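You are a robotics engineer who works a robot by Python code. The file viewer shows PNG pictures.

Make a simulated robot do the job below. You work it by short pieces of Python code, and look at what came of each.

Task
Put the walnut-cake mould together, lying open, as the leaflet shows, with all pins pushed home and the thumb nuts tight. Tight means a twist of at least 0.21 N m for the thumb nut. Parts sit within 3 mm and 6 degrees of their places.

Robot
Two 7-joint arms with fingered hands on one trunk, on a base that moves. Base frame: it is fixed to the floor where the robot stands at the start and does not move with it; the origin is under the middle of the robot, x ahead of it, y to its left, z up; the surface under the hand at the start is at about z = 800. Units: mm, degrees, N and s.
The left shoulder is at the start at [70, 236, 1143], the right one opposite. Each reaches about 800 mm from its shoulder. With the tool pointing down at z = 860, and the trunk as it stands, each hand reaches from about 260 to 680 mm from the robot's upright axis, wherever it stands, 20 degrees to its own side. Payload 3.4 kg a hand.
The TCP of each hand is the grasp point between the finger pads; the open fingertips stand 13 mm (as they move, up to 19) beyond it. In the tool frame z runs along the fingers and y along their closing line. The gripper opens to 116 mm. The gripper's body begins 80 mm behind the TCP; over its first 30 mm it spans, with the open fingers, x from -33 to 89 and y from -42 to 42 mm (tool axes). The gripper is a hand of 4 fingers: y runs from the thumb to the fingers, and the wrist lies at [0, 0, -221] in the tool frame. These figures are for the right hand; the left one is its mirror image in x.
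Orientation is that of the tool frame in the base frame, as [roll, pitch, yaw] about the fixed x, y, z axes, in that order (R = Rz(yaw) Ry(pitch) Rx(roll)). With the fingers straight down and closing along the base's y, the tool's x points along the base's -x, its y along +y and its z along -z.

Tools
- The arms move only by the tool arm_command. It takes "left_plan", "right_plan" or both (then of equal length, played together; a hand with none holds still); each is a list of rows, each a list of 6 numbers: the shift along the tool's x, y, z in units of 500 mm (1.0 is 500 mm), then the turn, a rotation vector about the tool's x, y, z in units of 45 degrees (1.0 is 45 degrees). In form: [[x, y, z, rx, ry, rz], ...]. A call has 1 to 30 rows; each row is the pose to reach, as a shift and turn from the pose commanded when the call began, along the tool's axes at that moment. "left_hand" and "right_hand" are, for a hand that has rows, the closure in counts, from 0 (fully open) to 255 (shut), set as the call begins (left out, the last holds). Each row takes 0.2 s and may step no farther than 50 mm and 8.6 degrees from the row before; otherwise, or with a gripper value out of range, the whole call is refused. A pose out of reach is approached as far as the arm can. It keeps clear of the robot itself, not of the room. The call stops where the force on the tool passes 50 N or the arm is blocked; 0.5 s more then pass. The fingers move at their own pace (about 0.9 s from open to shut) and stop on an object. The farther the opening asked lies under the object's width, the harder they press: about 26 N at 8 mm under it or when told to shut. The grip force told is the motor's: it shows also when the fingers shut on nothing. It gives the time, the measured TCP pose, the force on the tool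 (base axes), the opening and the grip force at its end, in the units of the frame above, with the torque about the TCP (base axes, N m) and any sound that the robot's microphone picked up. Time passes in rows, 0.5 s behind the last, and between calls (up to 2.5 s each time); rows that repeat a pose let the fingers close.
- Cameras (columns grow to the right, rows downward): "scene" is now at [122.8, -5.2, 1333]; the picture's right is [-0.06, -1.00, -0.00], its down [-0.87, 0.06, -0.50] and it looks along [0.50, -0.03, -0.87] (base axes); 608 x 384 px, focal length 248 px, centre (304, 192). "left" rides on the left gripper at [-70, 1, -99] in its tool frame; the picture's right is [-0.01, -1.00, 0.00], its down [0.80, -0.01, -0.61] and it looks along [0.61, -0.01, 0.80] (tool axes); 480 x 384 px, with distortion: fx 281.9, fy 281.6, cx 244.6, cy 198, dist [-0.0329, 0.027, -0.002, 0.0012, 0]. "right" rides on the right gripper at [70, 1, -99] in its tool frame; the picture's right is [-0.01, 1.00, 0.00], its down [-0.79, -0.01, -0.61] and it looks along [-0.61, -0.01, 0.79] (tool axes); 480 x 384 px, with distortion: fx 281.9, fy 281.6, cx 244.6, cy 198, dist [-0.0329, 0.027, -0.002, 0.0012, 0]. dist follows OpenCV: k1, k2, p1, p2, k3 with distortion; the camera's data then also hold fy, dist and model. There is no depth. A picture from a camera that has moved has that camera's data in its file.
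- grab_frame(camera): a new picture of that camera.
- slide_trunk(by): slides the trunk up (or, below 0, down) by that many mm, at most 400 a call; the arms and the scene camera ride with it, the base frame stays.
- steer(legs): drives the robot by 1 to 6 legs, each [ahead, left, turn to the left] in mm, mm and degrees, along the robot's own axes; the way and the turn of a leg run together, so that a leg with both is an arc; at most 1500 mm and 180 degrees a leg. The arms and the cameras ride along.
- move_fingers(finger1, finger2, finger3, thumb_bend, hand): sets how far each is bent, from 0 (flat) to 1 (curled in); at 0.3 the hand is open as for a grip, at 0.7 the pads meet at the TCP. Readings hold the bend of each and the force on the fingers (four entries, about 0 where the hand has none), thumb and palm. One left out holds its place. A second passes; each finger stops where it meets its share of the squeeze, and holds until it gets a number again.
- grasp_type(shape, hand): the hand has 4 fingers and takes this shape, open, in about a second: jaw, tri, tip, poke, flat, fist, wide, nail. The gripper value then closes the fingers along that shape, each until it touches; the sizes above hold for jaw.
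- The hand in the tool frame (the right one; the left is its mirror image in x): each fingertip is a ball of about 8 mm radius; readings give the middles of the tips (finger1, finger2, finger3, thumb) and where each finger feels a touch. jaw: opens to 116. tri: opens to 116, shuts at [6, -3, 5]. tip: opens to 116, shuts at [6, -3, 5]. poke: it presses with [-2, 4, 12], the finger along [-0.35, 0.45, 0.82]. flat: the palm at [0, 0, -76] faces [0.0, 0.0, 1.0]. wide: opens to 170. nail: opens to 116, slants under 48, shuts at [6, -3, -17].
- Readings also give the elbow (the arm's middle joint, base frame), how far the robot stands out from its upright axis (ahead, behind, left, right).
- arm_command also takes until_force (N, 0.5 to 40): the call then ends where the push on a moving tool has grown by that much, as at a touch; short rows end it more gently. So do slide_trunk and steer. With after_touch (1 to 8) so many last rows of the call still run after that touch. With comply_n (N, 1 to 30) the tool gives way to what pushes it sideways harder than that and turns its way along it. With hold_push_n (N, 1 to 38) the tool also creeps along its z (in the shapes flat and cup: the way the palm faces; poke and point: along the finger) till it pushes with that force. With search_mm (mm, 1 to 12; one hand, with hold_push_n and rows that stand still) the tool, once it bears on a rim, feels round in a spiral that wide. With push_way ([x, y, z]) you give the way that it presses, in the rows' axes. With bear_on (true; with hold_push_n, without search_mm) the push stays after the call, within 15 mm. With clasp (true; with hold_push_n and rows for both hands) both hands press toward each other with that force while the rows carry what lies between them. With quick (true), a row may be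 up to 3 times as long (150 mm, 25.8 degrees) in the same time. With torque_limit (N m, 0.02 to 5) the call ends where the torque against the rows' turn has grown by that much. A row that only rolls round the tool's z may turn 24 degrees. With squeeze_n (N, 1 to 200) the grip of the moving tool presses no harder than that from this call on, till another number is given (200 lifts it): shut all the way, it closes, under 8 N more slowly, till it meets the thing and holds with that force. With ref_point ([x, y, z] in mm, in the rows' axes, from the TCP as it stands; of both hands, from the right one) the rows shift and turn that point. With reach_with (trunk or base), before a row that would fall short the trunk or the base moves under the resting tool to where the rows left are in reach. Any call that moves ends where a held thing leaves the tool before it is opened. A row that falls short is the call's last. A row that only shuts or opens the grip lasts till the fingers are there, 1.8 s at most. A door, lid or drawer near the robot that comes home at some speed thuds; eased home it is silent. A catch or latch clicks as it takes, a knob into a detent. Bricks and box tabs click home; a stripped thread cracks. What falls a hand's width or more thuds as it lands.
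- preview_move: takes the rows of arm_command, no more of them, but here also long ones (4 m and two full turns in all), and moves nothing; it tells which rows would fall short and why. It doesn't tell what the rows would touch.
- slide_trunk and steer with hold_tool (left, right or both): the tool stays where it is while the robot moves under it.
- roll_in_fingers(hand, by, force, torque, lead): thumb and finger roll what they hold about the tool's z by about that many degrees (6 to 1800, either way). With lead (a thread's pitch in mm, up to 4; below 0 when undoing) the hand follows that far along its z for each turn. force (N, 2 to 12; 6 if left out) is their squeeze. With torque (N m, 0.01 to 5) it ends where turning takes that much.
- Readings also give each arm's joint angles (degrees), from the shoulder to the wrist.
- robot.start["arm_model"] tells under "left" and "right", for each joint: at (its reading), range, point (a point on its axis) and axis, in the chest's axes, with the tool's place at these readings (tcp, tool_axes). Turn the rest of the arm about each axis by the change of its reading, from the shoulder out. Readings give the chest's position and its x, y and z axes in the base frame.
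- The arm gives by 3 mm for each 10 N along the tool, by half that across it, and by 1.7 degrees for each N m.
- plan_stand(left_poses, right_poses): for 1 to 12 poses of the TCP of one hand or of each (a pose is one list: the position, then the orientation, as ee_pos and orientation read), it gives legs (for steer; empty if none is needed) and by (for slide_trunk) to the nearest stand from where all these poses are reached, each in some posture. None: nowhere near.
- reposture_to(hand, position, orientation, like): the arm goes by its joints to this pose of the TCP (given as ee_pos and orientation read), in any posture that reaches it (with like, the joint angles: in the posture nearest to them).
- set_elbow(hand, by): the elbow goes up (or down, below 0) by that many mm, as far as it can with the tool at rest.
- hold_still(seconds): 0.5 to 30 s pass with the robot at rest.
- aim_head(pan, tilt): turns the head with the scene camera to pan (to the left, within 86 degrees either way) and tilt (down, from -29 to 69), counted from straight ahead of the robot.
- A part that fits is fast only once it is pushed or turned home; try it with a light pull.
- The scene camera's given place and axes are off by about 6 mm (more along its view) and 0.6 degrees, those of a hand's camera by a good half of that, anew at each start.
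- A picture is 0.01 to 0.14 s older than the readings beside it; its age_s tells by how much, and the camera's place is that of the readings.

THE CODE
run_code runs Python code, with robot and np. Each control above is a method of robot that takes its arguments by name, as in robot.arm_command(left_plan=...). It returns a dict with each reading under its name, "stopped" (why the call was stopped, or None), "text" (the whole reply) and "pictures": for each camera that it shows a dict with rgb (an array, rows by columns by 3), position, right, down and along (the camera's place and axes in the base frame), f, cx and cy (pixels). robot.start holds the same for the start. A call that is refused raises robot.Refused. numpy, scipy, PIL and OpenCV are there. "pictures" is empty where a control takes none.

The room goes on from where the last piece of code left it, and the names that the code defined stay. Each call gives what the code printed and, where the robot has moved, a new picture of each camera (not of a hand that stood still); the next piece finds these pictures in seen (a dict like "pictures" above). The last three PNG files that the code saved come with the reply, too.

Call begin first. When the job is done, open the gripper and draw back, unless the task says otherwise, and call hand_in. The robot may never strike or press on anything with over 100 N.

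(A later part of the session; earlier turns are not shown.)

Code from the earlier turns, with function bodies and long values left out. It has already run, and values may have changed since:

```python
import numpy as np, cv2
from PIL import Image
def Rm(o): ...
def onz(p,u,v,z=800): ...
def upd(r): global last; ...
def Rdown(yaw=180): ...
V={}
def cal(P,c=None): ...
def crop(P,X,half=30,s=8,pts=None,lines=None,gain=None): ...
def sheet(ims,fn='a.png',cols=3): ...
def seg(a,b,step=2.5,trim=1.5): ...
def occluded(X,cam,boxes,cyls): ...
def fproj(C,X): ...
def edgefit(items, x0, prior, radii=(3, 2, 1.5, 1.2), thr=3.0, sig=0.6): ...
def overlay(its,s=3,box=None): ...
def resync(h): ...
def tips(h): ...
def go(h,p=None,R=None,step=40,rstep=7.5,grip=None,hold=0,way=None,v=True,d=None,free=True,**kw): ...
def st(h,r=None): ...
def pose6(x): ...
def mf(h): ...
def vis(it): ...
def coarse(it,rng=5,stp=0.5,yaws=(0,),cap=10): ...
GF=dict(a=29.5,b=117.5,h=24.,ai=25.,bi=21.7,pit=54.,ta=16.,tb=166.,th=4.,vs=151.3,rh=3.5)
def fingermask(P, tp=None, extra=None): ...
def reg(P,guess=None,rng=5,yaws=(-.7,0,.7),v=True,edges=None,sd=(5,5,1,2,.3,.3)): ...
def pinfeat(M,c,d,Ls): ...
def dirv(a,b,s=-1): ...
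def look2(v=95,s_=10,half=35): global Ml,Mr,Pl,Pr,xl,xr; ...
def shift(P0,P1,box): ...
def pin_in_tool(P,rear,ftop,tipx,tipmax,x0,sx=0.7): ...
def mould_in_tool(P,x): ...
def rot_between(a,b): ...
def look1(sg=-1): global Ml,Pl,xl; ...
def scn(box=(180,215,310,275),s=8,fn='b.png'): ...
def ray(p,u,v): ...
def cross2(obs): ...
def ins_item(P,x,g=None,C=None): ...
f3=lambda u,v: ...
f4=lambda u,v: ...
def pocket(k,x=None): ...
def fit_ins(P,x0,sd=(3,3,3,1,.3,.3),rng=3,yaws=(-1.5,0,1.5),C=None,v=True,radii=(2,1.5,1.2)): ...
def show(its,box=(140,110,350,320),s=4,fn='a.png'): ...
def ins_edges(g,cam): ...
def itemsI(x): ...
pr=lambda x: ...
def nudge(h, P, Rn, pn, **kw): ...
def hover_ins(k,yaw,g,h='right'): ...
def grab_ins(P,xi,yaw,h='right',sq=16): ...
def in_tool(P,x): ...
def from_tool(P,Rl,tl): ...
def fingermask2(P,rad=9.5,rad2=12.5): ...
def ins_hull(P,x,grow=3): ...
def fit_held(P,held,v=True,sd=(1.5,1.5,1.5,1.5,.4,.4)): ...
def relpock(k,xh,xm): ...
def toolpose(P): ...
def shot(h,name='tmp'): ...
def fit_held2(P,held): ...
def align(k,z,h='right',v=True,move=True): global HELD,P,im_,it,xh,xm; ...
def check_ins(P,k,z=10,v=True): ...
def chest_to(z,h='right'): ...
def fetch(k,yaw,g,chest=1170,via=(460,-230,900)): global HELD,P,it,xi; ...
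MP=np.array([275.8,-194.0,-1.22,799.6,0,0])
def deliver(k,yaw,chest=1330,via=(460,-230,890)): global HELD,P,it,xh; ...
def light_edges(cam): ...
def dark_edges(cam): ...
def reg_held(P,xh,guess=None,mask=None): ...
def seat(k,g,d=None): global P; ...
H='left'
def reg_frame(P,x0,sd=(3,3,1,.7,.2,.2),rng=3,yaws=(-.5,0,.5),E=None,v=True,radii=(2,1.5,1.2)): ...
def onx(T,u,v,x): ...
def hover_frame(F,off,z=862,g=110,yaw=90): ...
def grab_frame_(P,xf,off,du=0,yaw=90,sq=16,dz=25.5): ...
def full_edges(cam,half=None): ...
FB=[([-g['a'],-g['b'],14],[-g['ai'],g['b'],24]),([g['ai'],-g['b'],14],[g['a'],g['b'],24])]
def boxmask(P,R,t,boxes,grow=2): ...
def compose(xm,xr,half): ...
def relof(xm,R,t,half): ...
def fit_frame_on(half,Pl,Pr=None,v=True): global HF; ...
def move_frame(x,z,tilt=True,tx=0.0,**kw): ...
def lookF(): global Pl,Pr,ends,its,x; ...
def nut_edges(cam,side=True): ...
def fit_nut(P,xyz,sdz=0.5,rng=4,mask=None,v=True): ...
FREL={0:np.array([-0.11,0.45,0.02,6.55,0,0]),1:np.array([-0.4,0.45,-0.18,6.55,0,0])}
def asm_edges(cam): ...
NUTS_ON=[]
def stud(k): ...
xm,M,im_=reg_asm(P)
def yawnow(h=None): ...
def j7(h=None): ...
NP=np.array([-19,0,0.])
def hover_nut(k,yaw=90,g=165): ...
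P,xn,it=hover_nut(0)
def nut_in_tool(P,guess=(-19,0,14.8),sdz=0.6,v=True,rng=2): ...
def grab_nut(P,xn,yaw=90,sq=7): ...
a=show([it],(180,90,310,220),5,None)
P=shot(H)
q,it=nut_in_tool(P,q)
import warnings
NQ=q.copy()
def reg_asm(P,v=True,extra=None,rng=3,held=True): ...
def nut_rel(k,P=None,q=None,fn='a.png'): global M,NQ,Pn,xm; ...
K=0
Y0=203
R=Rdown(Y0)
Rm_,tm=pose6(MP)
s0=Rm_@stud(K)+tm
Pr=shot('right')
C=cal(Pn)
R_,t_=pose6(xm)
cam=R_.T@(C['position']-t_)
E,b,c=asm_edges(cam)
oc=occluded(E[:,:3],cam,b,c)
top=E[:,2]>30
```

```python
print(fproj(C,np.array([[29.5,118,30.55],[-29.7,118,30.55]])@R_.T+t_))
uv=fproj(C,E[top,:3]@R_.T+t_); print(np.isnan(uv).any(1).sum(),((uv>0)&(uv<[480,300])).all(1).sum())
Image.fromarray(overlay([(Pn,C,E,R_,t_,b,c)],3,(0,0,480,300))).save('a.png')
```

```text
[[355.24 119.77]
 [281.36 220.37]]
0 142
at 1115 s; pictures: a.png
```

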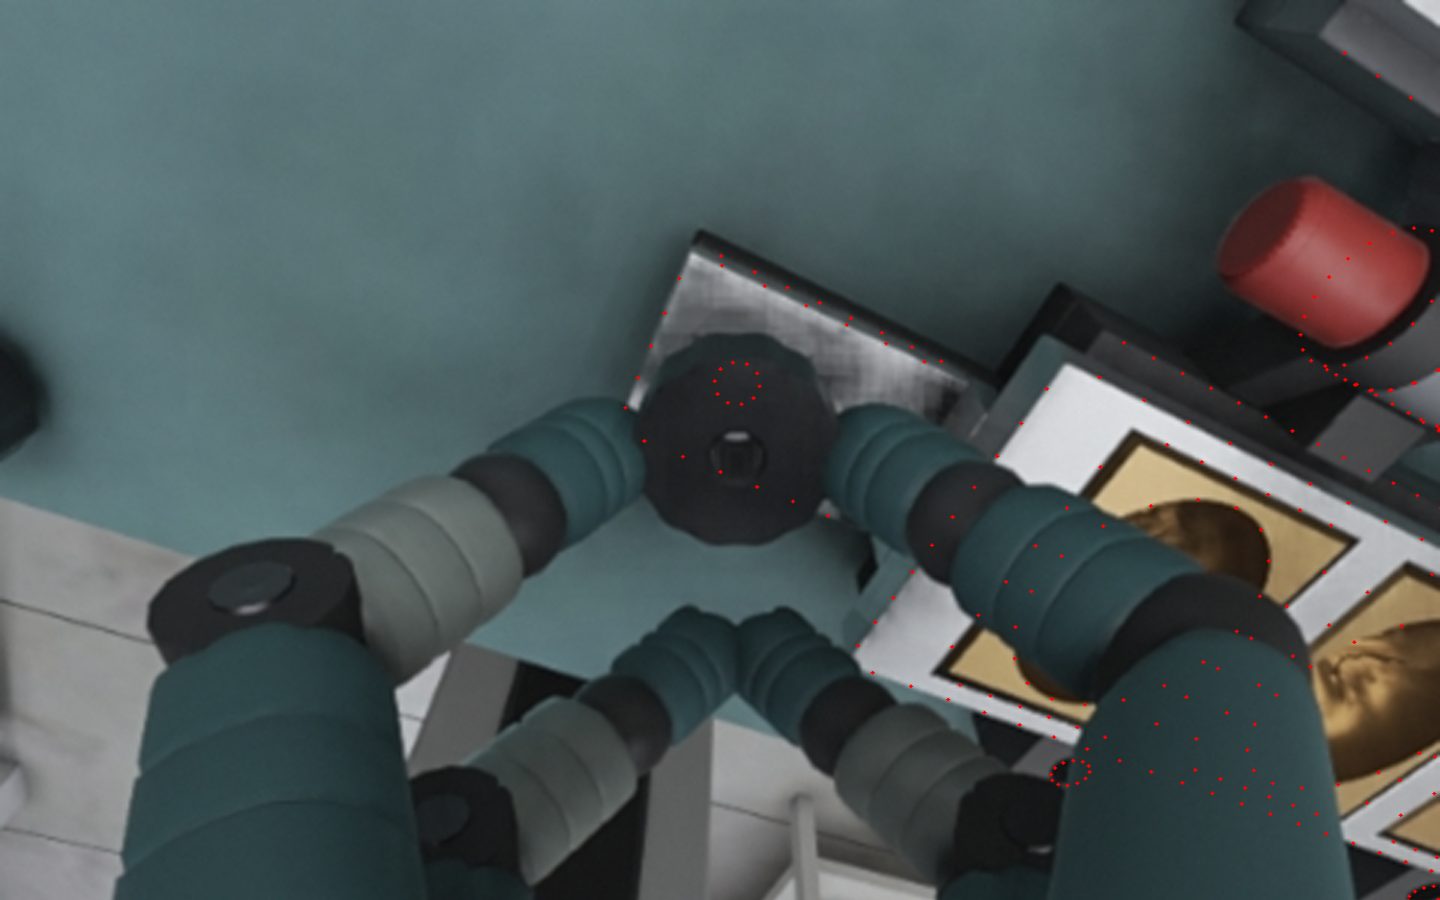

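```python
def end_edges(k):
    g=GF; s=1 if k%2==0 else -1; a,b=g['a'],g['b']; h=24.; E=[]
    sg=lambda p,q,st=2.5:seg([p[0],s*p[1],p[2]],[q[0],s*q[1],q[2]],st,1.5)
    E+=[sg([-a,b,h],[a,b,h])]+[sg([e*a,0,h],[e*a,b,h],3.5) for e in(-1,1)]
    for c in (.5,1.5):
        v0,v1=c*g['pit']-g['bi'],c*g['pit']+g['bi']
        E+=[sg([-g['ai'],v,h],[g['ai'],v,h],4) for v in(v0,v1)]+[sg([e*g['ai'],v0,h],[e*g['ai'],v1,h],4) for e in(-1,1)]
    E+=[sg([e*g['ta'],b+2,g['th']],[e*g['ta'],g['tb'],g['th']]) for e in(-1,1)]+[sg([-g['ta'],g['tb'],g['th']],[g['ta'],g['tb'],g['th']])]
    E=np.vstack(E); R,t=compose(np.zeros(6),FREL[k//2],k//2); E=np.c_[E[:,:3]@R.T+t,E[:,3:]@R.T]
    return E,[(np.array(l)+t,np.array(h)+t) for l,h in FB],[]
def reg_end(P,k,held=True,v=False,guess=None):
    Q=dict(P); m=fingermask2(P,8,11.5)
    if held: cv2.circle(m,(245,146),40,1,-1)
    Q['mask']=m; C=cal(P); E,bx,cy=end_edges(k); sk=stud(k)*[1,1,0]
    E=E-np.r_[sk,0,0,0]; bx=[(l-sk,h-sk) for l,h in bx]
    R,t=pose6(MP if guess is None else guess); c=R@sk+t; x0=np.array([c[0],c[1],MP[2],c[2],0,0])
    it=lambda x:[(Q,C,E,*pose6(x),bx,cy)]
    best=None
    for dz in (-1,0,1):
        xx=x0+[0,0,0,dz,0,0]; s,d,yw=coarse(it(xx)[0],3,cap=20)
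        if best is None or s>best[0]: best=(s,xx+[d[0],d[1],0,0,0,0])
    xs=best[1]
    x,info=edgefit(it,xs,lambda x:(x-x0)/[3,3,.4,1,.2,.2],radii=(2,1.5,1.2))
    if v: print('end',x,info['n'],round(info['mad'],2))
    return x,it(x)[0],info
def ov(its,s=3,box=None):
    im=overlay(its,s,box); m=(im[...,0]>200)&(im[...,1]<60)&(im[...,2]<60); m=cv2.dilate(m.astype(np.uint8),np.ones((2,2),np.uint8))>0; im=im.copy(); im[m]=(255,0,0); return im
def nut_rel(k,P=None,fn='a.png'):
    global NQ,Pn,xe
    Pn=P=shot(H) if P is None else P
    NQ,it=nut_in_tool(P,NQ,sdz=0.3,v=False,rng=1.5); xe,im_,info=reg_end(P,k); R,t=pose6(xe)
    d=P['tcp']+Rm(P['ori'])@NQ-(t+R@[0,0,22]); print('nut',NQ,'rel to stud top',d,'end',xe,info['n'],round(info['mad'],2))
    if fn: Image.fromarray(ov([it,im_],3,(0,0,480,300))).save(fn)
    return d
d=nut_rel(0,Pn)
xe0,im_,_=reg_end(V['S0a'],0,held=False,v=True); C=cal(V['S0a']); print('stud seen - model',onz(C,246.2,107.7,xe0[3]+22)-[xe0[0],xe0[1],0])
```

```text
nut [-18.66  -0.09  14.67] rel to stud top [0.54 1.16 2.58] end [278.06 -44.48  -1.36 801.54   0.    -0.08] [68] 0.13
end [279.06 -42.53  -1.19 800.92   0.11   0.  ] [70] 0.09
stud seen - model [ -0.02  -0.16 822.92]
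at 1115 s; pictures: a.png
```

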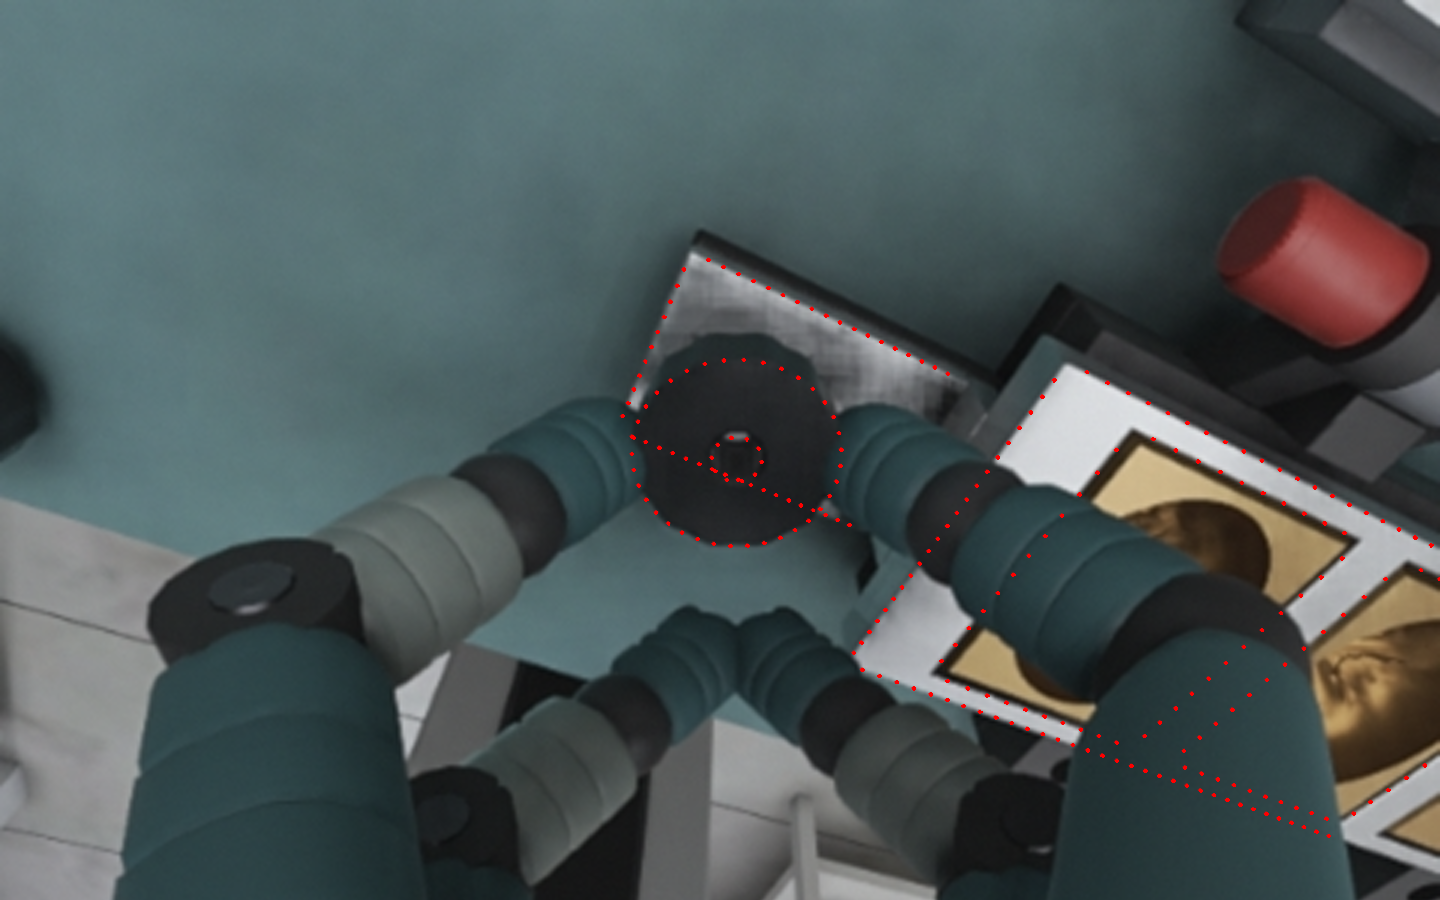

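```python
for i in range(3):
    r=go(H,d=-d*[1,1,0]*(1 if i==0 else 0.7)+[0,0,2.0-d[2]],step=1,hold=2,free=False,v=False); d=nut_rel(0,fn=None)
    if np.linalg.norm(d[:2])<0.5: break
r=go(H,d=[0,0,-9],step=0.5,until_force=1.5,free=False)
d=nut_rel(0)
```

```text
nut [-18.65  -0.07  14.65] rel to stud top [ 0.35 -0.26  1.92] end [278.9  -43.41  -1.35 800.95   0.01  -0.08] [68] 0.15
l t 1119.8 pos [261.1 -52.  833.8] ori [ 180.    -0.1 -157. ] F [0.2, 0.5, -0.6] M [0.01, 0.04, -0.02] gap 15.8 ff 6.5
  >> left_touch: [[-18.4, 13.4, 4.1], -, -, [-18.2, -12.7, 4.6]]
  >> stopped in row 15 (left hand): force reached
nut [-18.65  -0.18  14.62] rel to stud top [ 0.07 -0.42 -3.86] end [277.   -43.12  -1.43 800.72   0.01  -0.09] [59] 0.16
at 1120 s; pictures: scene, left, a.png
```

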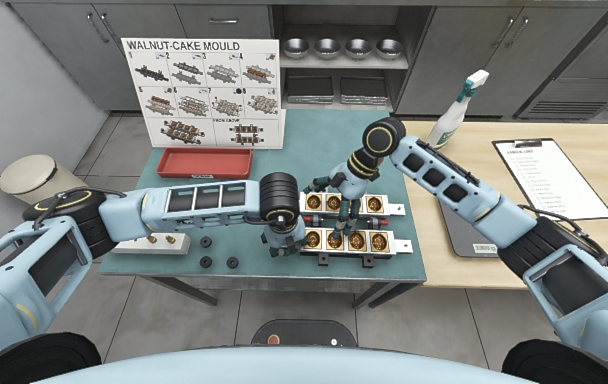

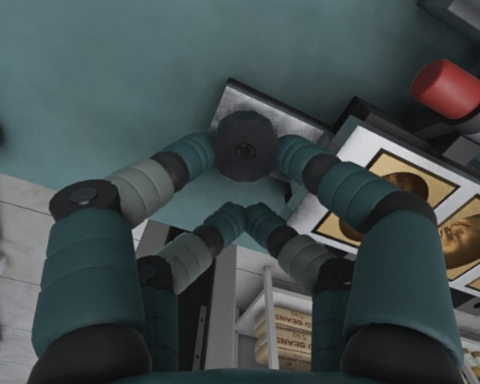

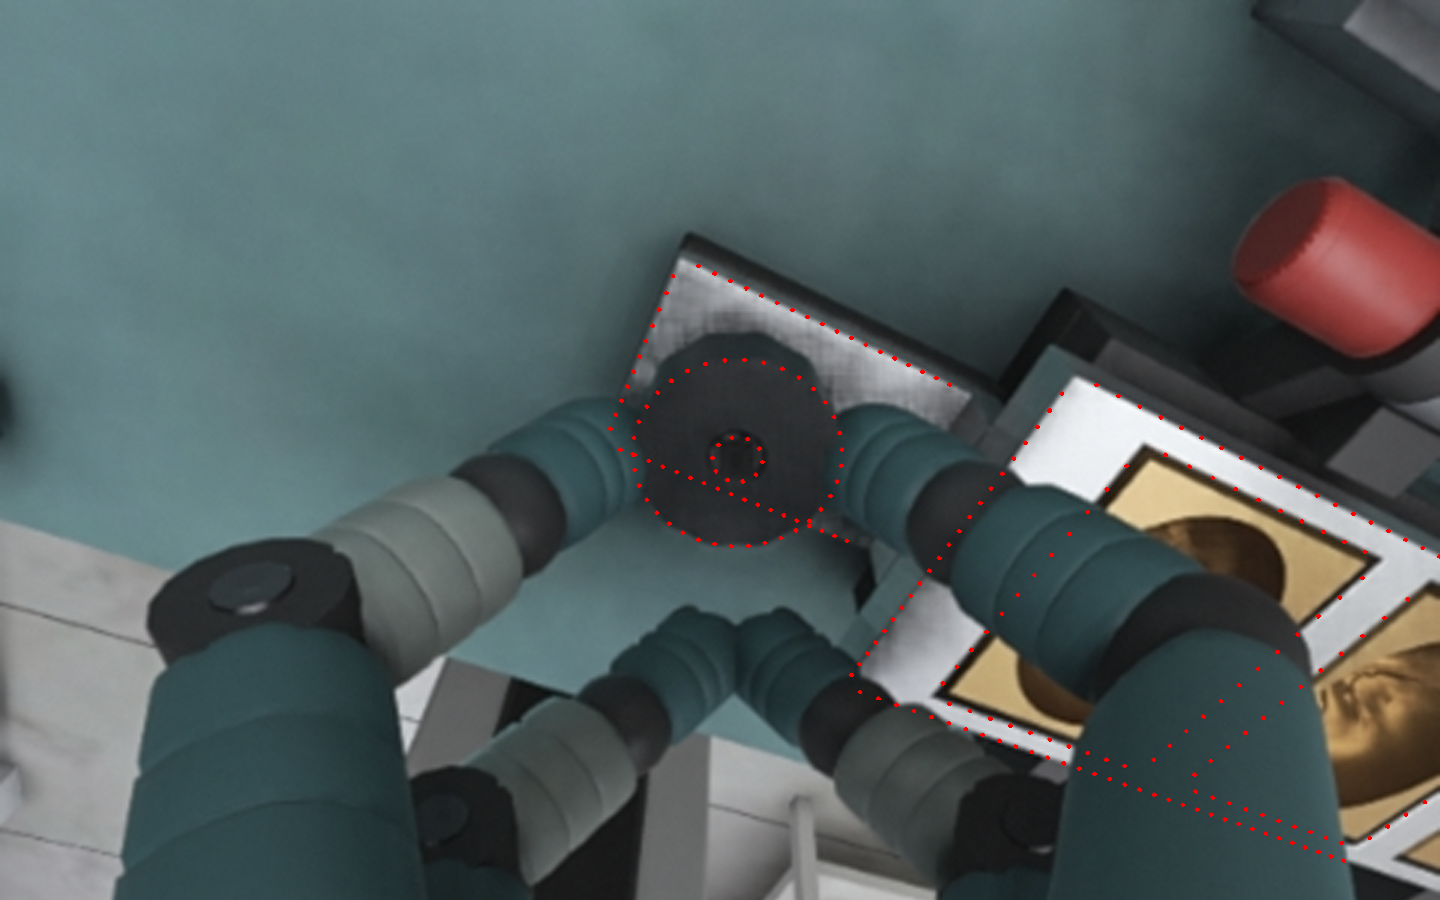

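```python
def turn(deg,ref,dz=0,step=8.0,hold=0,h=None,v=True,grip=None,**kw):
    h=h or H; n=int(np.ceil(abs(deg)/step-1e-9)); rows=[[0,0,dz*i/n/500,0,0,deg*i/n/45] for i in range(1,n+1)]; rows+=[rows[-1]]*hold
    a={h+'_plan':rows}
    if grip is not None: a[h+'_hand']=int(grip)
    r=upd(robot.arm_command(ref_point=[float(ref[0]),float(ref[1]),0.0],**a,**kw)); resync(h)
    if v: st(h,r); print('   j7',j7(h),'mean',mf(h),r[h+'_finger forces'])
    return r
r=turn(176,NQ,hold=3,hold_push_n=2,torque_limit=0.12)
d=nut_rel(0)
```

```text
l t 1125.0 pos [295.2 -34.6 829.2] ori [179.9   0.1  26.9] F [1.9, 2.5, 1.6] M [-0.01, 0.03, -0.02] gap 16.6 ff 7.3
  >> left_touch: [[-18.3, 12.6, 4.2], -, -, [-19.2, -13.1, 3.5]]
   j7 -158.9 mean [2.29 3.17 1.69] [6.1, 0.0, 0.0, 0.1, 7.9, 0.0]
nut [-16.68  -0.44  14.57] rel to stud top [ 1.24  0.94 -8.74] end [278.65 -42.47  -0.82 800.28   0.     0.04] [70] 0.21
at 1125 s; pictures: scene, left, a.png
```

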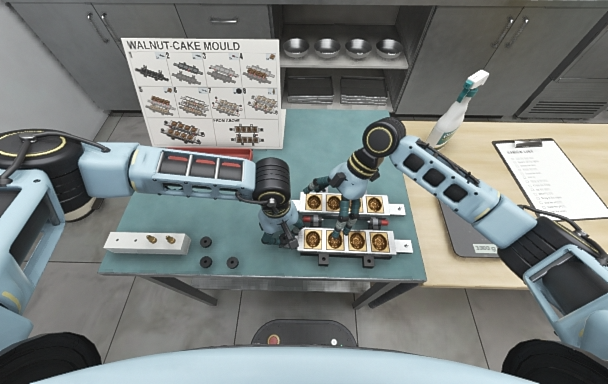

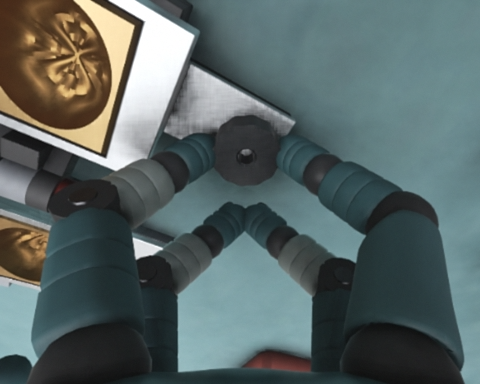

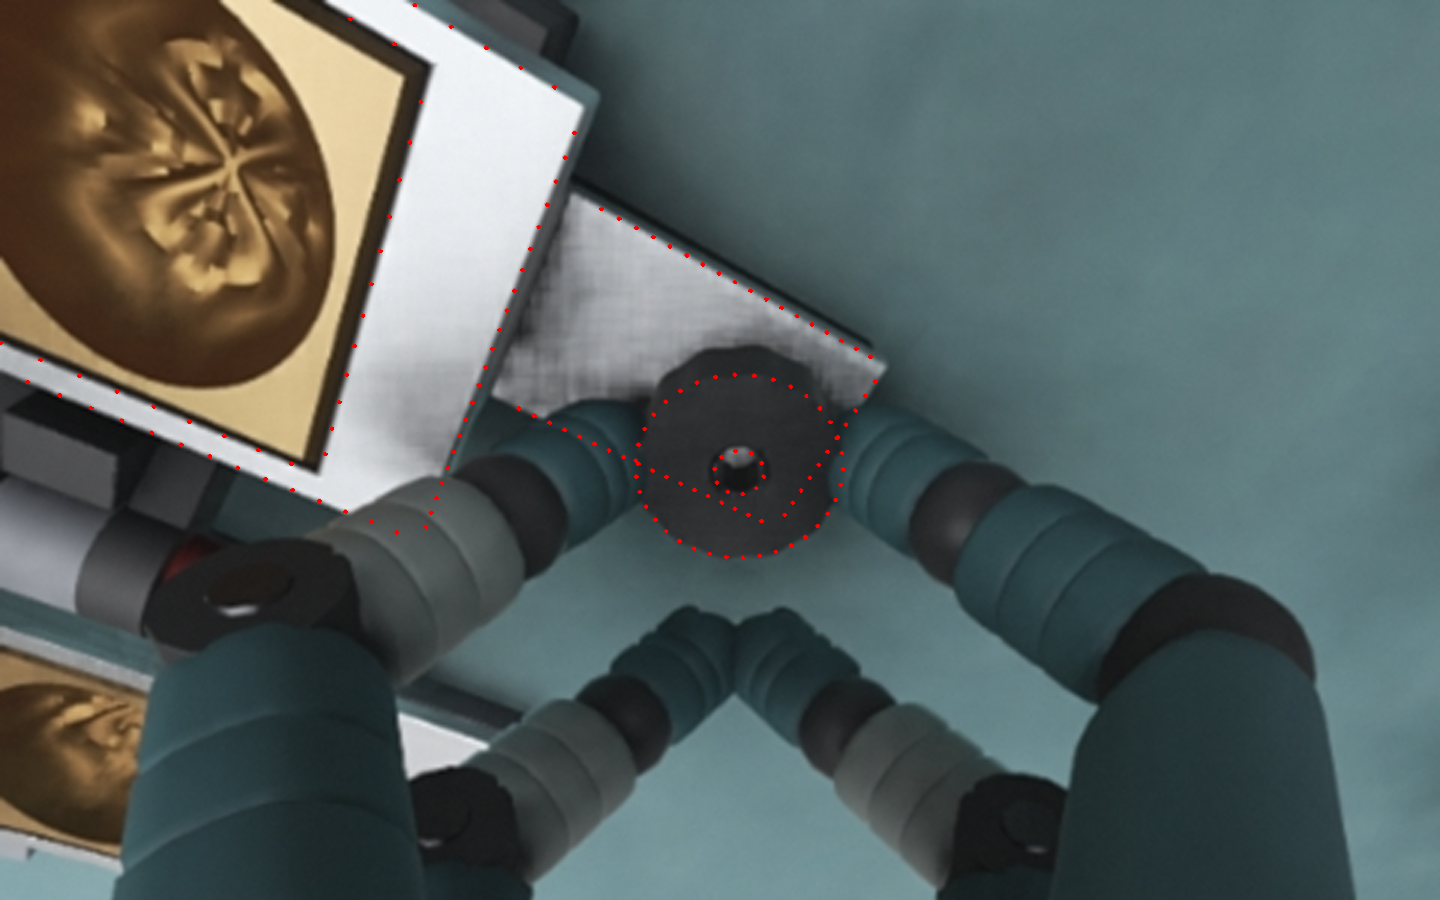

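```python
F=mf(H); r=go(H,d=[F[0]*0.25,F[1]*0.25,0.3],hold=3,free=False); print(mf(H))
r=go(H,d=[0,0,0],grip=178,hold=4,free=False); print(tips(H).tolist())
r=go(H,d=[0,0,30],step=6,hold=1,free=True,v=False)
P=shot(H,'nutA'); Pr=shot('right','nutR')
xe,im_,info=reg_end(P,0,held=False,v=True)
sheet([crop(P,[xe[0],xe[1],820],35,10,gain=0.6),crop(Pr,s0,35,10,gain=0.6)],cols=2)
```

```text
l t 1125.8 pos [295.4 -34.3 829.5] ori [-180.     0.1   27. ] F [0.8, 1.9, -0.6] M [0.03, -0.02, 0.03] gap 16.3 ff 7.0
  >> left_touch: [[-19.0, 13.1, 3.3], -, -, [-18.6, -12.5, 4.1]]
[ 0.75  1.5  -0.7 ]
l t 1127.6 pos [295.  -34.7 829.7] ori [-180.     0.2   27.1] F [0.0, 0.6, 0.3] M [0.0, 0.01, 0.04] gap 35.6 ff 0.0
  >> left_touch: [[-22.5, 37.8, -4.6], -, -, -]
[[-19.1, 24.9, 5.5], [19.8, 25.0, 4.6], [19.1, -26.2, 4.1], [-18.0, -25.1, 3.6]]
end [279.05 -42.87  -1.3  801.37  -0.08   0.07] [102] 0.11
at 1129 s; pictures: scene, left, a.png
```

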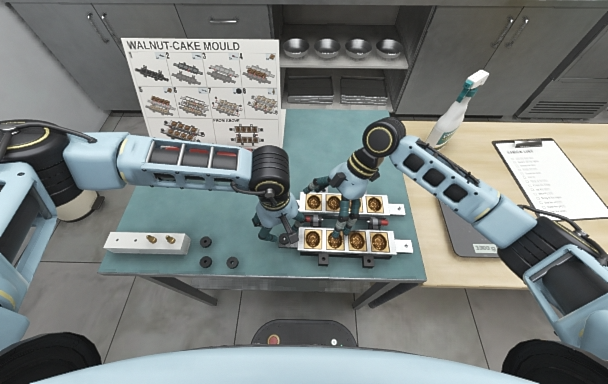

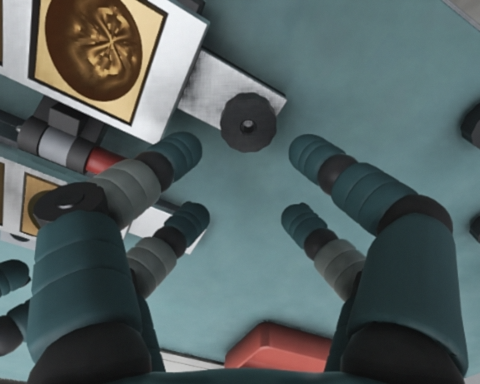

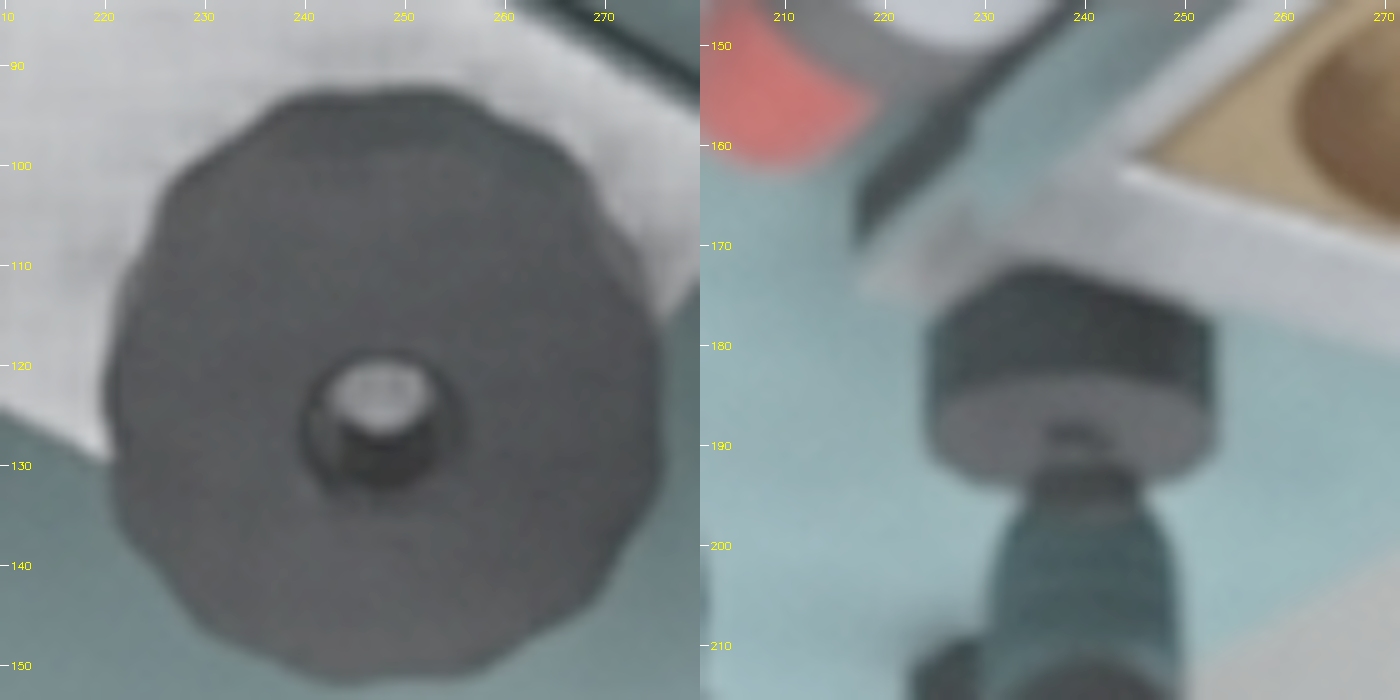

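```python
def nut_z(P,k,z0,v=True,fn=None):
    # height of the nut's underside over the half's underside, with the nut on the stud's axis
    xe,im_,info=reg_end(P,k,held=False); R,t=pose6(xe)
    Q=dict(P); Q['mask']=fingermask2(P,7,10); C=cal(P); E=nut_edges(None)[0]; best=None
    for z in np.arange(z0-3,z0+3.01,0.25):
        s=coarse((Q,C,E,R,t+R@[0,0,z],[],[]),0.25,0.25,cap=14)[0]
        if best is None or s>best[0]: best=(s,z)
    it=lambda x:[(Q,C,E,R,t+R@x,[],[])]; x0=np.array([0,0,best[1]])
    x,inf2=edgefit(it,x0,lambda x:(x-x0)/[.15,.15,2],radii=(1.5,1.2),thr=1.5)
    if v: print('nut underside z %.2f'%x[2],x[:2],inf2['n'],'end',xe[:4],info['n'])
    if fn: Image.fromarray(ov([it(x)[0],im_],3,(60,0,420,300))).save(fn)
    return x[2],t+R@x,xe
z,c,xe=nut_z(P,0,13.5)
r=go('right',[370,-280,940],Rm([180,10,280]),step=30,v=False)
YA=283
r=go(H,[c[0],c[1],862],Rdown(150),step=8,rstep=8,v=False,grip=222)
r=go(H,[c[0],c[1],850],Rdown(YA),step=8,rstep=8,hold=2); print(j7(),tips(H).tolist())
P=shot(H); z,c,xe=nut_z(P,0,z,fn='a.png'); print(Rm(P['ori']).T@(c-P['tcp']))
```

```text
nut underside z 16.27 [-0.1   0.14] [25] end [279.05 -42.87  -1.3  801.37] [102]
  (resync right, off by [-3.1  1.1 -3.1] )
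l t 1138.5 pos [279.3 -43.1 851.4] ori [-179.6    0.   -76.8] F [0.5, 0.2, 0.2] M [0.02, -0.01, 0.01] gap 14.9 ff 0.0
90.3 [[-19.9, 14.5, 4.2], [18.9, 15.2, 4.1], [19.1, -15.0, 5.0], [-18.0, -14.5, 4.3]]
nut underside z 12.67 [ 0.01 -0.  ] [30] end [278.51 -44.43  -1.31 801.3 ] [138]
[ 2.05 -0.88 37.17]
at 1139 s; pictures: scene, right, left, a.png
```

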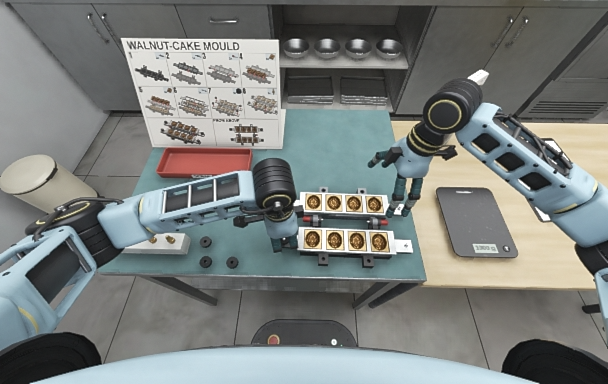

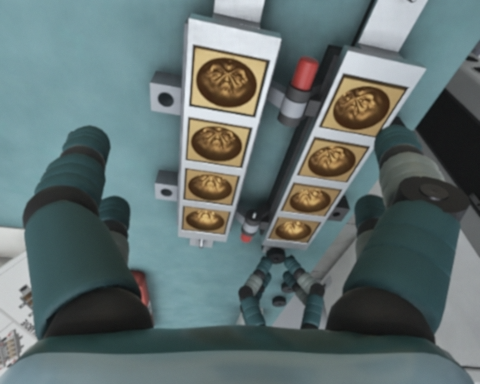

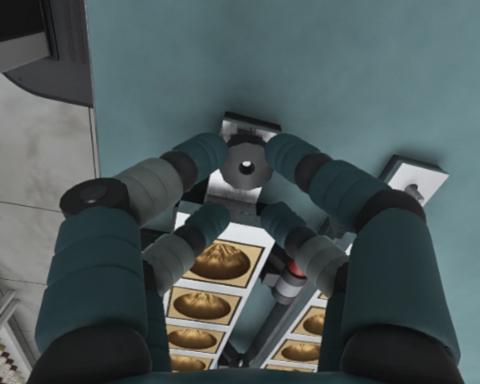

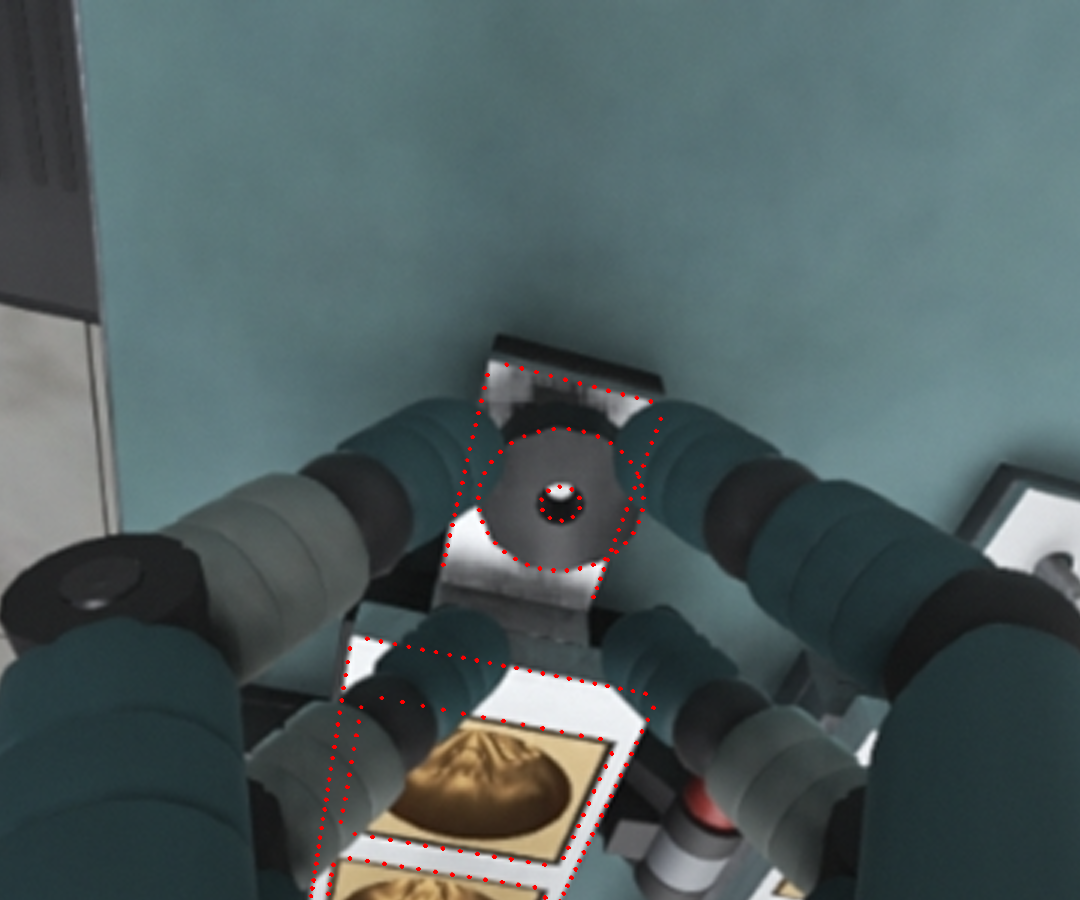

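```python
def to_nut(P,c,q,**kw):
    e=Rm(P['ori']).T@(c-P['tcp'])-np.array(q,float); return go(H,d=Rm(P['ori'])@e,**kw)
r=to_nut(P,c,[0,0,20],step=4,hold=2,until_force=2,v=False)
P=shot(H); z,c,xe=nut_z(P,0,z); print(Rm(P['ori']).T@(c-P['tcp']))
r=to_nut(P,c,[0,0,14.0],step=1.5,hold=2,until_force=2,free=False)
P=shot(H); a=crop(P,[243,190],50,7,gain=0.6); q,_=nut_in_tool(P,(0,0,14))
r=go(H,d=[0,0,0],grip=255,squeeze_n=14,hold=5,free=False); print(r['left_finger forces'],tips(H).tolist(),mf(H))
P=shot(H); b=crop(P,[243,190],50,7,gain=0.6)
r=turn(45,(0,0),dz=0.1,step=8,hold=2,torque_limit=0.15)
P=shot(H); sheet([a,b,crop(P,[243,190],50,7,gain=0.6)],cols=2)
```

```text
nut underside z 13.32 [ 0.01 -0.  ] [38] end [278.66 -43.63  -1.37 801.47] [133]
[-0.78  0.16 18.56]
l t 1141.6 pos [280.9 -43.6 828.8] ori [-179.6    0.   -76.9] F [0.1, 0.4, 0.0] M [0.0, 0.02, -0.03] gap 14.9 ff 0.1
nut in tool [-0.66  0.21 13.69]
l t 1143.5 pos [280.4 -42.6 827.1] ori [-179.6    0.   -76.9] F [-0.7, 4.0, 0.5] M [0.01, -0.01, -0.05] gap 3.0 ff 14.3
  >> left_touch: [[-15.7, 2.7, 1.4], -, -, [-15.5, -2.0, 3.0]]
[9.8, 0.0, 0.0, 0.1, 10.2, 0.0] [[-18.4, 5.8, 2.3], [19.5, 5.7, 4.1], [18.6, -5.1, 2.7], [-18.8, -6.8, 2.6]] [-0.69  1.69  0.09]
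l t 1145.7 pos [280.3 -42.3 827.2] ori [-179.9    0.2 -121.7] F [-0.9, 2.3, 2.1] M [0.02, -0.02, 0.03] gap 0.2 ff 10.5
  >> left_touch: [[-14.2, 2.1, 1.6], -, -, [-13.0, 0.4, 2.8]]
   j7 47.5 mean [-0.59  1.89  0.46] [10.4, 0.0, 0.1, 0.0, 6.9, 0.0]
at 1146 s; pictures: scene, left, a.png
```

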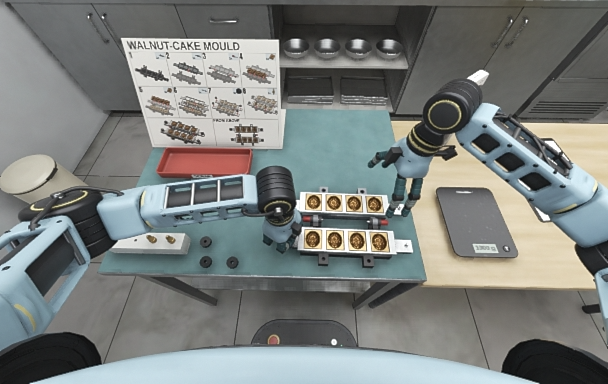

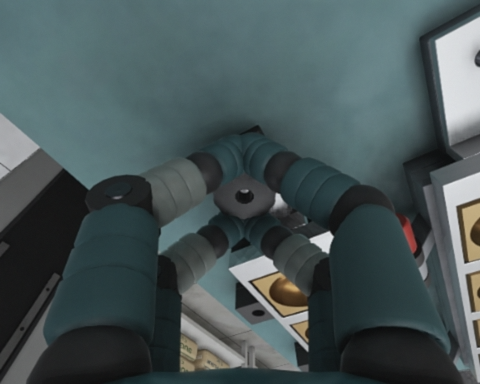

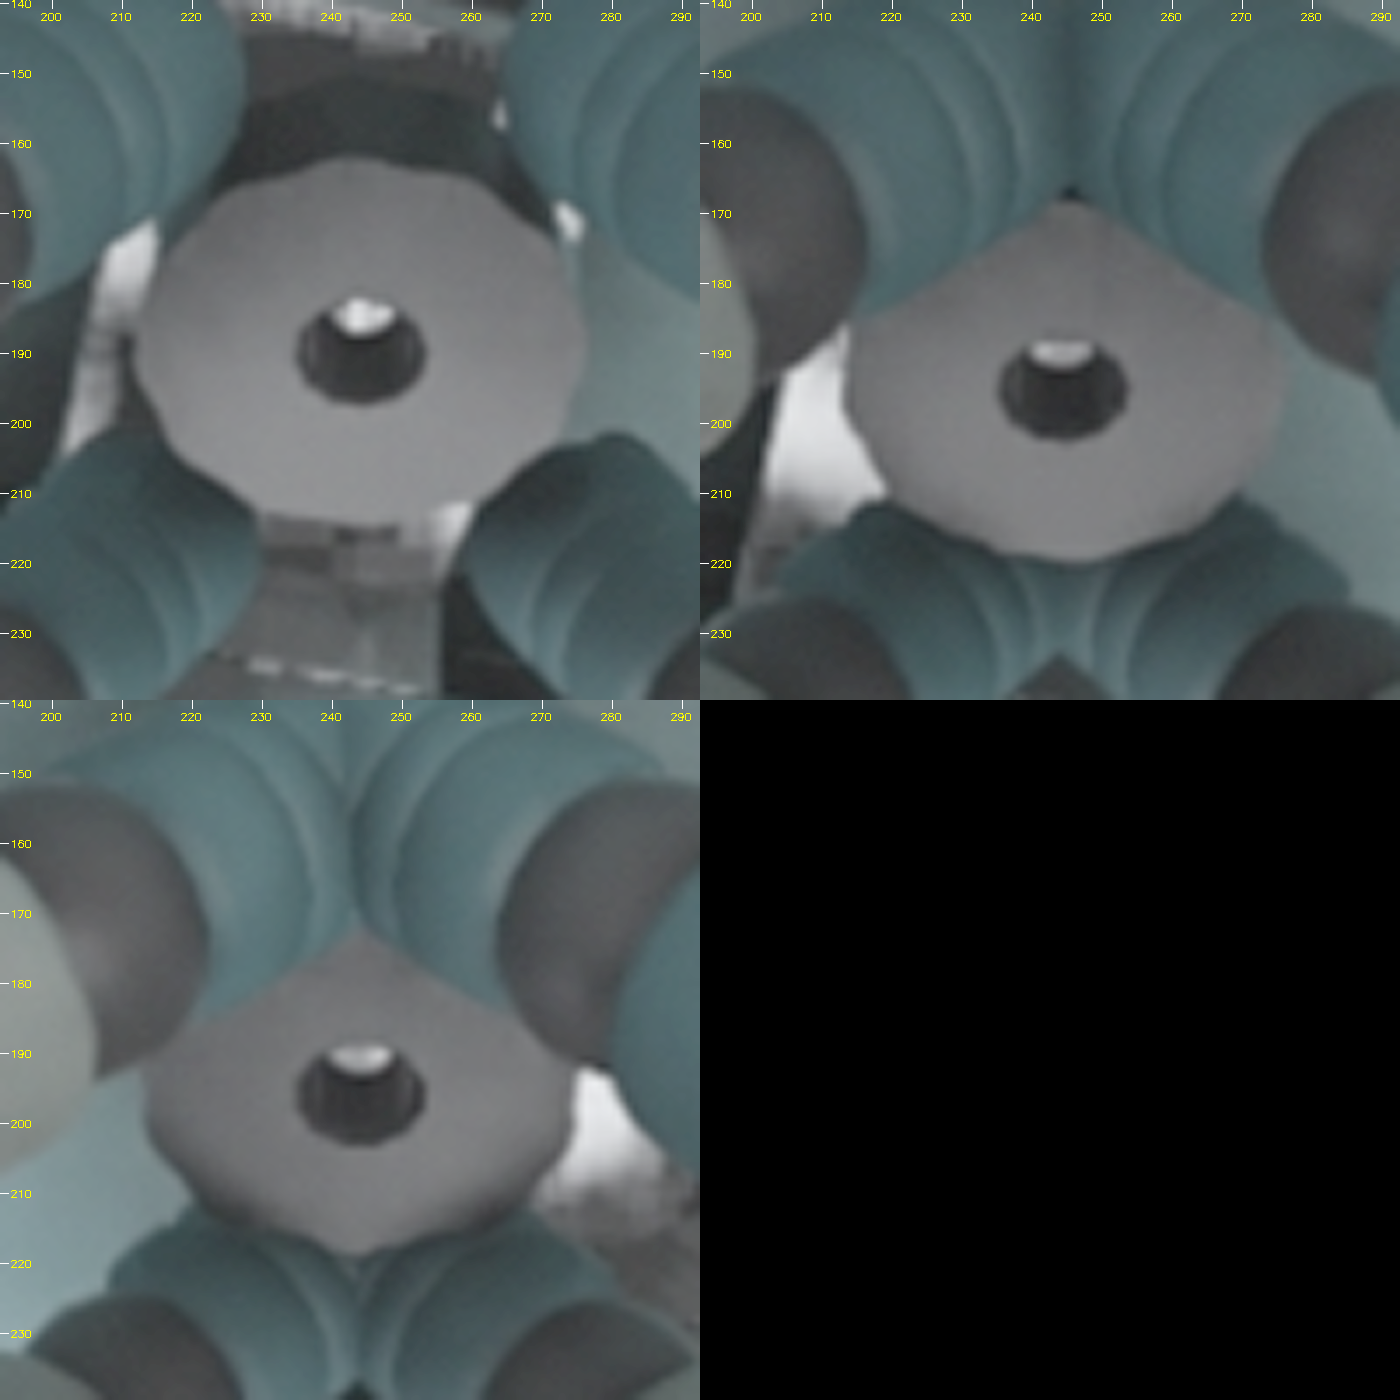

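```python
r=turn(155,(0,0),step=8,hold=2,torque_limit=0.15,hold_push_n=2)
P=shot(H); a=crop(P,[243,190],50,7,gain=0.6)
r=go(H,d=[0,0,0],grip=222,hold=4,free=False); print(r['left_finger forces'])
P=shot(H); b=crop(P,[243,190],50,7,gain=0.6); q,_=nut_in_tool(P,(0,0,14)); z,c,xe=nut_z(P,0,13)
sheet([a,b],cols=2)
```

```text
l t 1150.2 pos [280.4 -41.8 827.8] ori [179.8  -0.3  82.8] F [-1.2, 4.1, 2.6] M [0.02, 0.01, -0.03] gap 0.2 ff 13.9
   j7 -100.1 mean [-2.14  4.5   1.92] [0.0, 0.0, 0.1, 0.0, 0.1, 0.1]
l t 1152.4 pos [279.2 -42.5 826.9] ori [179.9  -0.3  83. ] F [-0.3, 0.2, -0.2] M [0.01, 0.03, -0.04] gap 15.0 ff 0.0
[0.1, 0.0, 0.1, 0.0, 0.0, 0.0]
nut in tool [-2.67 -1.69 13.91]
nut underside z 15.74 [ 0.02 -0.01] [22] end [277.77 -43.66  -1.22 800.71] [74]
at 1152 s; pictures: scene, left, a.png
```

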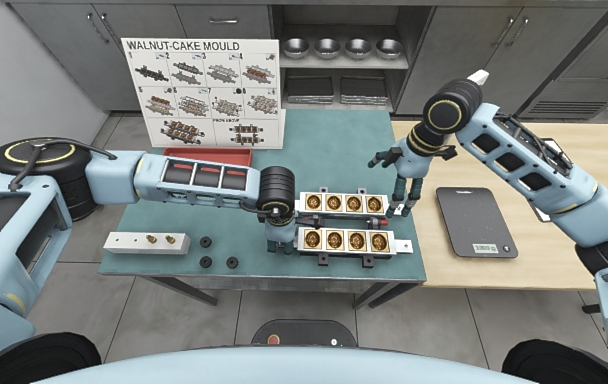

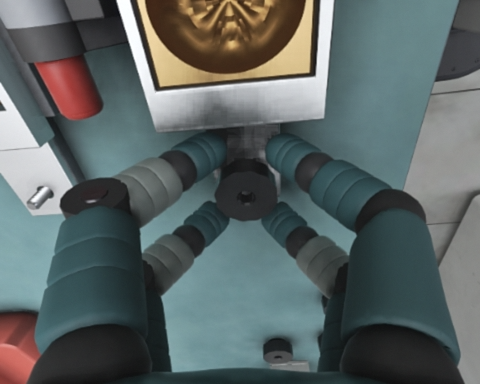

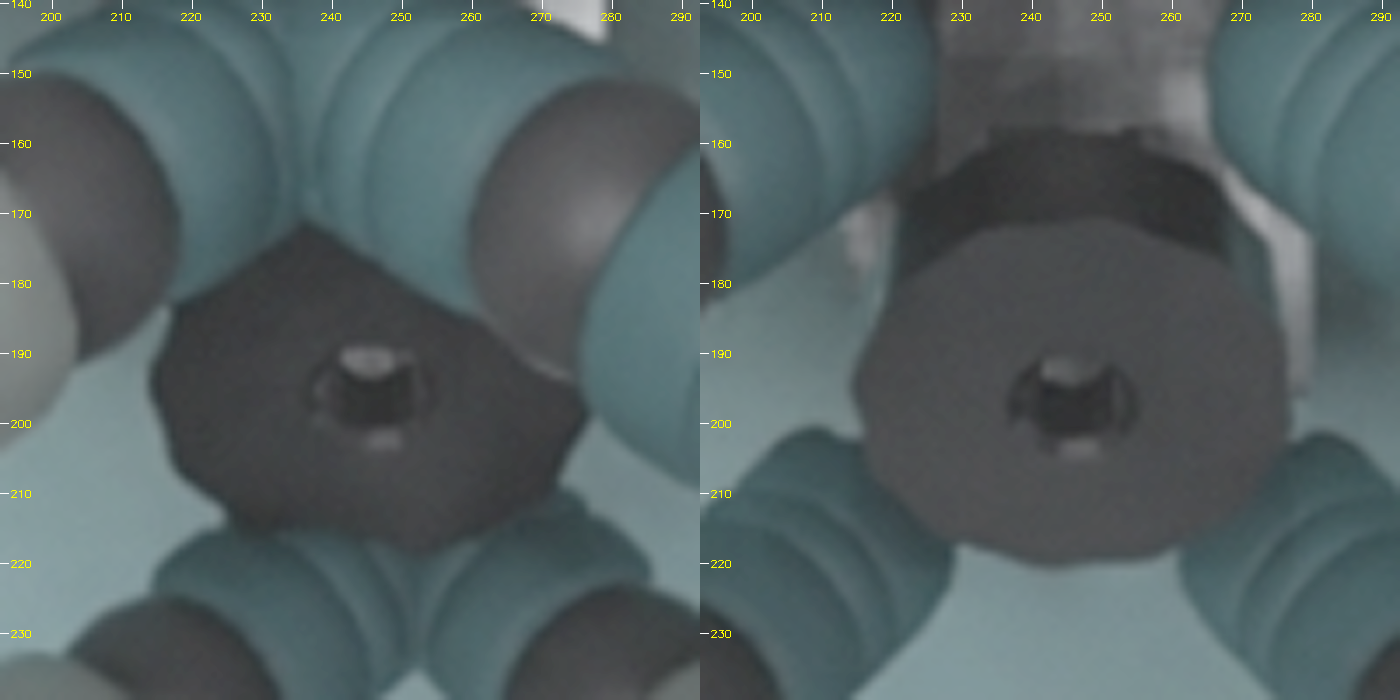

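```python
def axis_in_tool(P,k):
    xe,im_,info=reg_end(P,k,held=True); R,t=pose6(xe); return Rm(P['ori']).T@(t+R@[0,0,9.65]-P['tcp']),xe
def nut_fit(P,guess,sdz=0.8,v=True):
    # nut from its rim, searched widely
    R=Rm(P['ori']); x,it=fit_nut(P,P['tcp']+R@np.array(guess,float),rng=3.5,sdz=sdz,mask=fingermask2(P,6.5,9),v=False); q=R.T@(x-P['tcp'])
    if v: print('nut in tool',q)
    return q,it
r=go(H,d=[0,0,16],step=4,v=False,grip=222)
r=go(H,d=[0,0,0],grip=186,hold=3,v=False,free=False); print(tips(H).tolist())
Rm_,tm=pose6(MP); s0=Rm_@stud(0)+tm
R=Rdown(146); c=s0-R@NP
r=go(H,[c[0],c[1],843],R,step=5,rstep=7,hold=2,v=False)
P=shot(H); a0,xe=axis_in_tool(P,0); print('tab top on axis, in tool',a0)
q,it=nut_fit(P,a0-[0,0,3.5],sdz=0.3); Image.fromarray(ov([it],5,(160,60,330,210))).save('a.png')
```

```text
[[-19.0, 24.1, 4.3], [19.0, 24.3, 6.0], [18.5, -24.4, 4.2], [-18.1, -23.7, 5.4]]
tab top on axis, in tool [-18.03   1.04  31.62]
nut in tool [-16.44   2.12  28.09]
at 1158 s; pictures: scene, left, a.png
```

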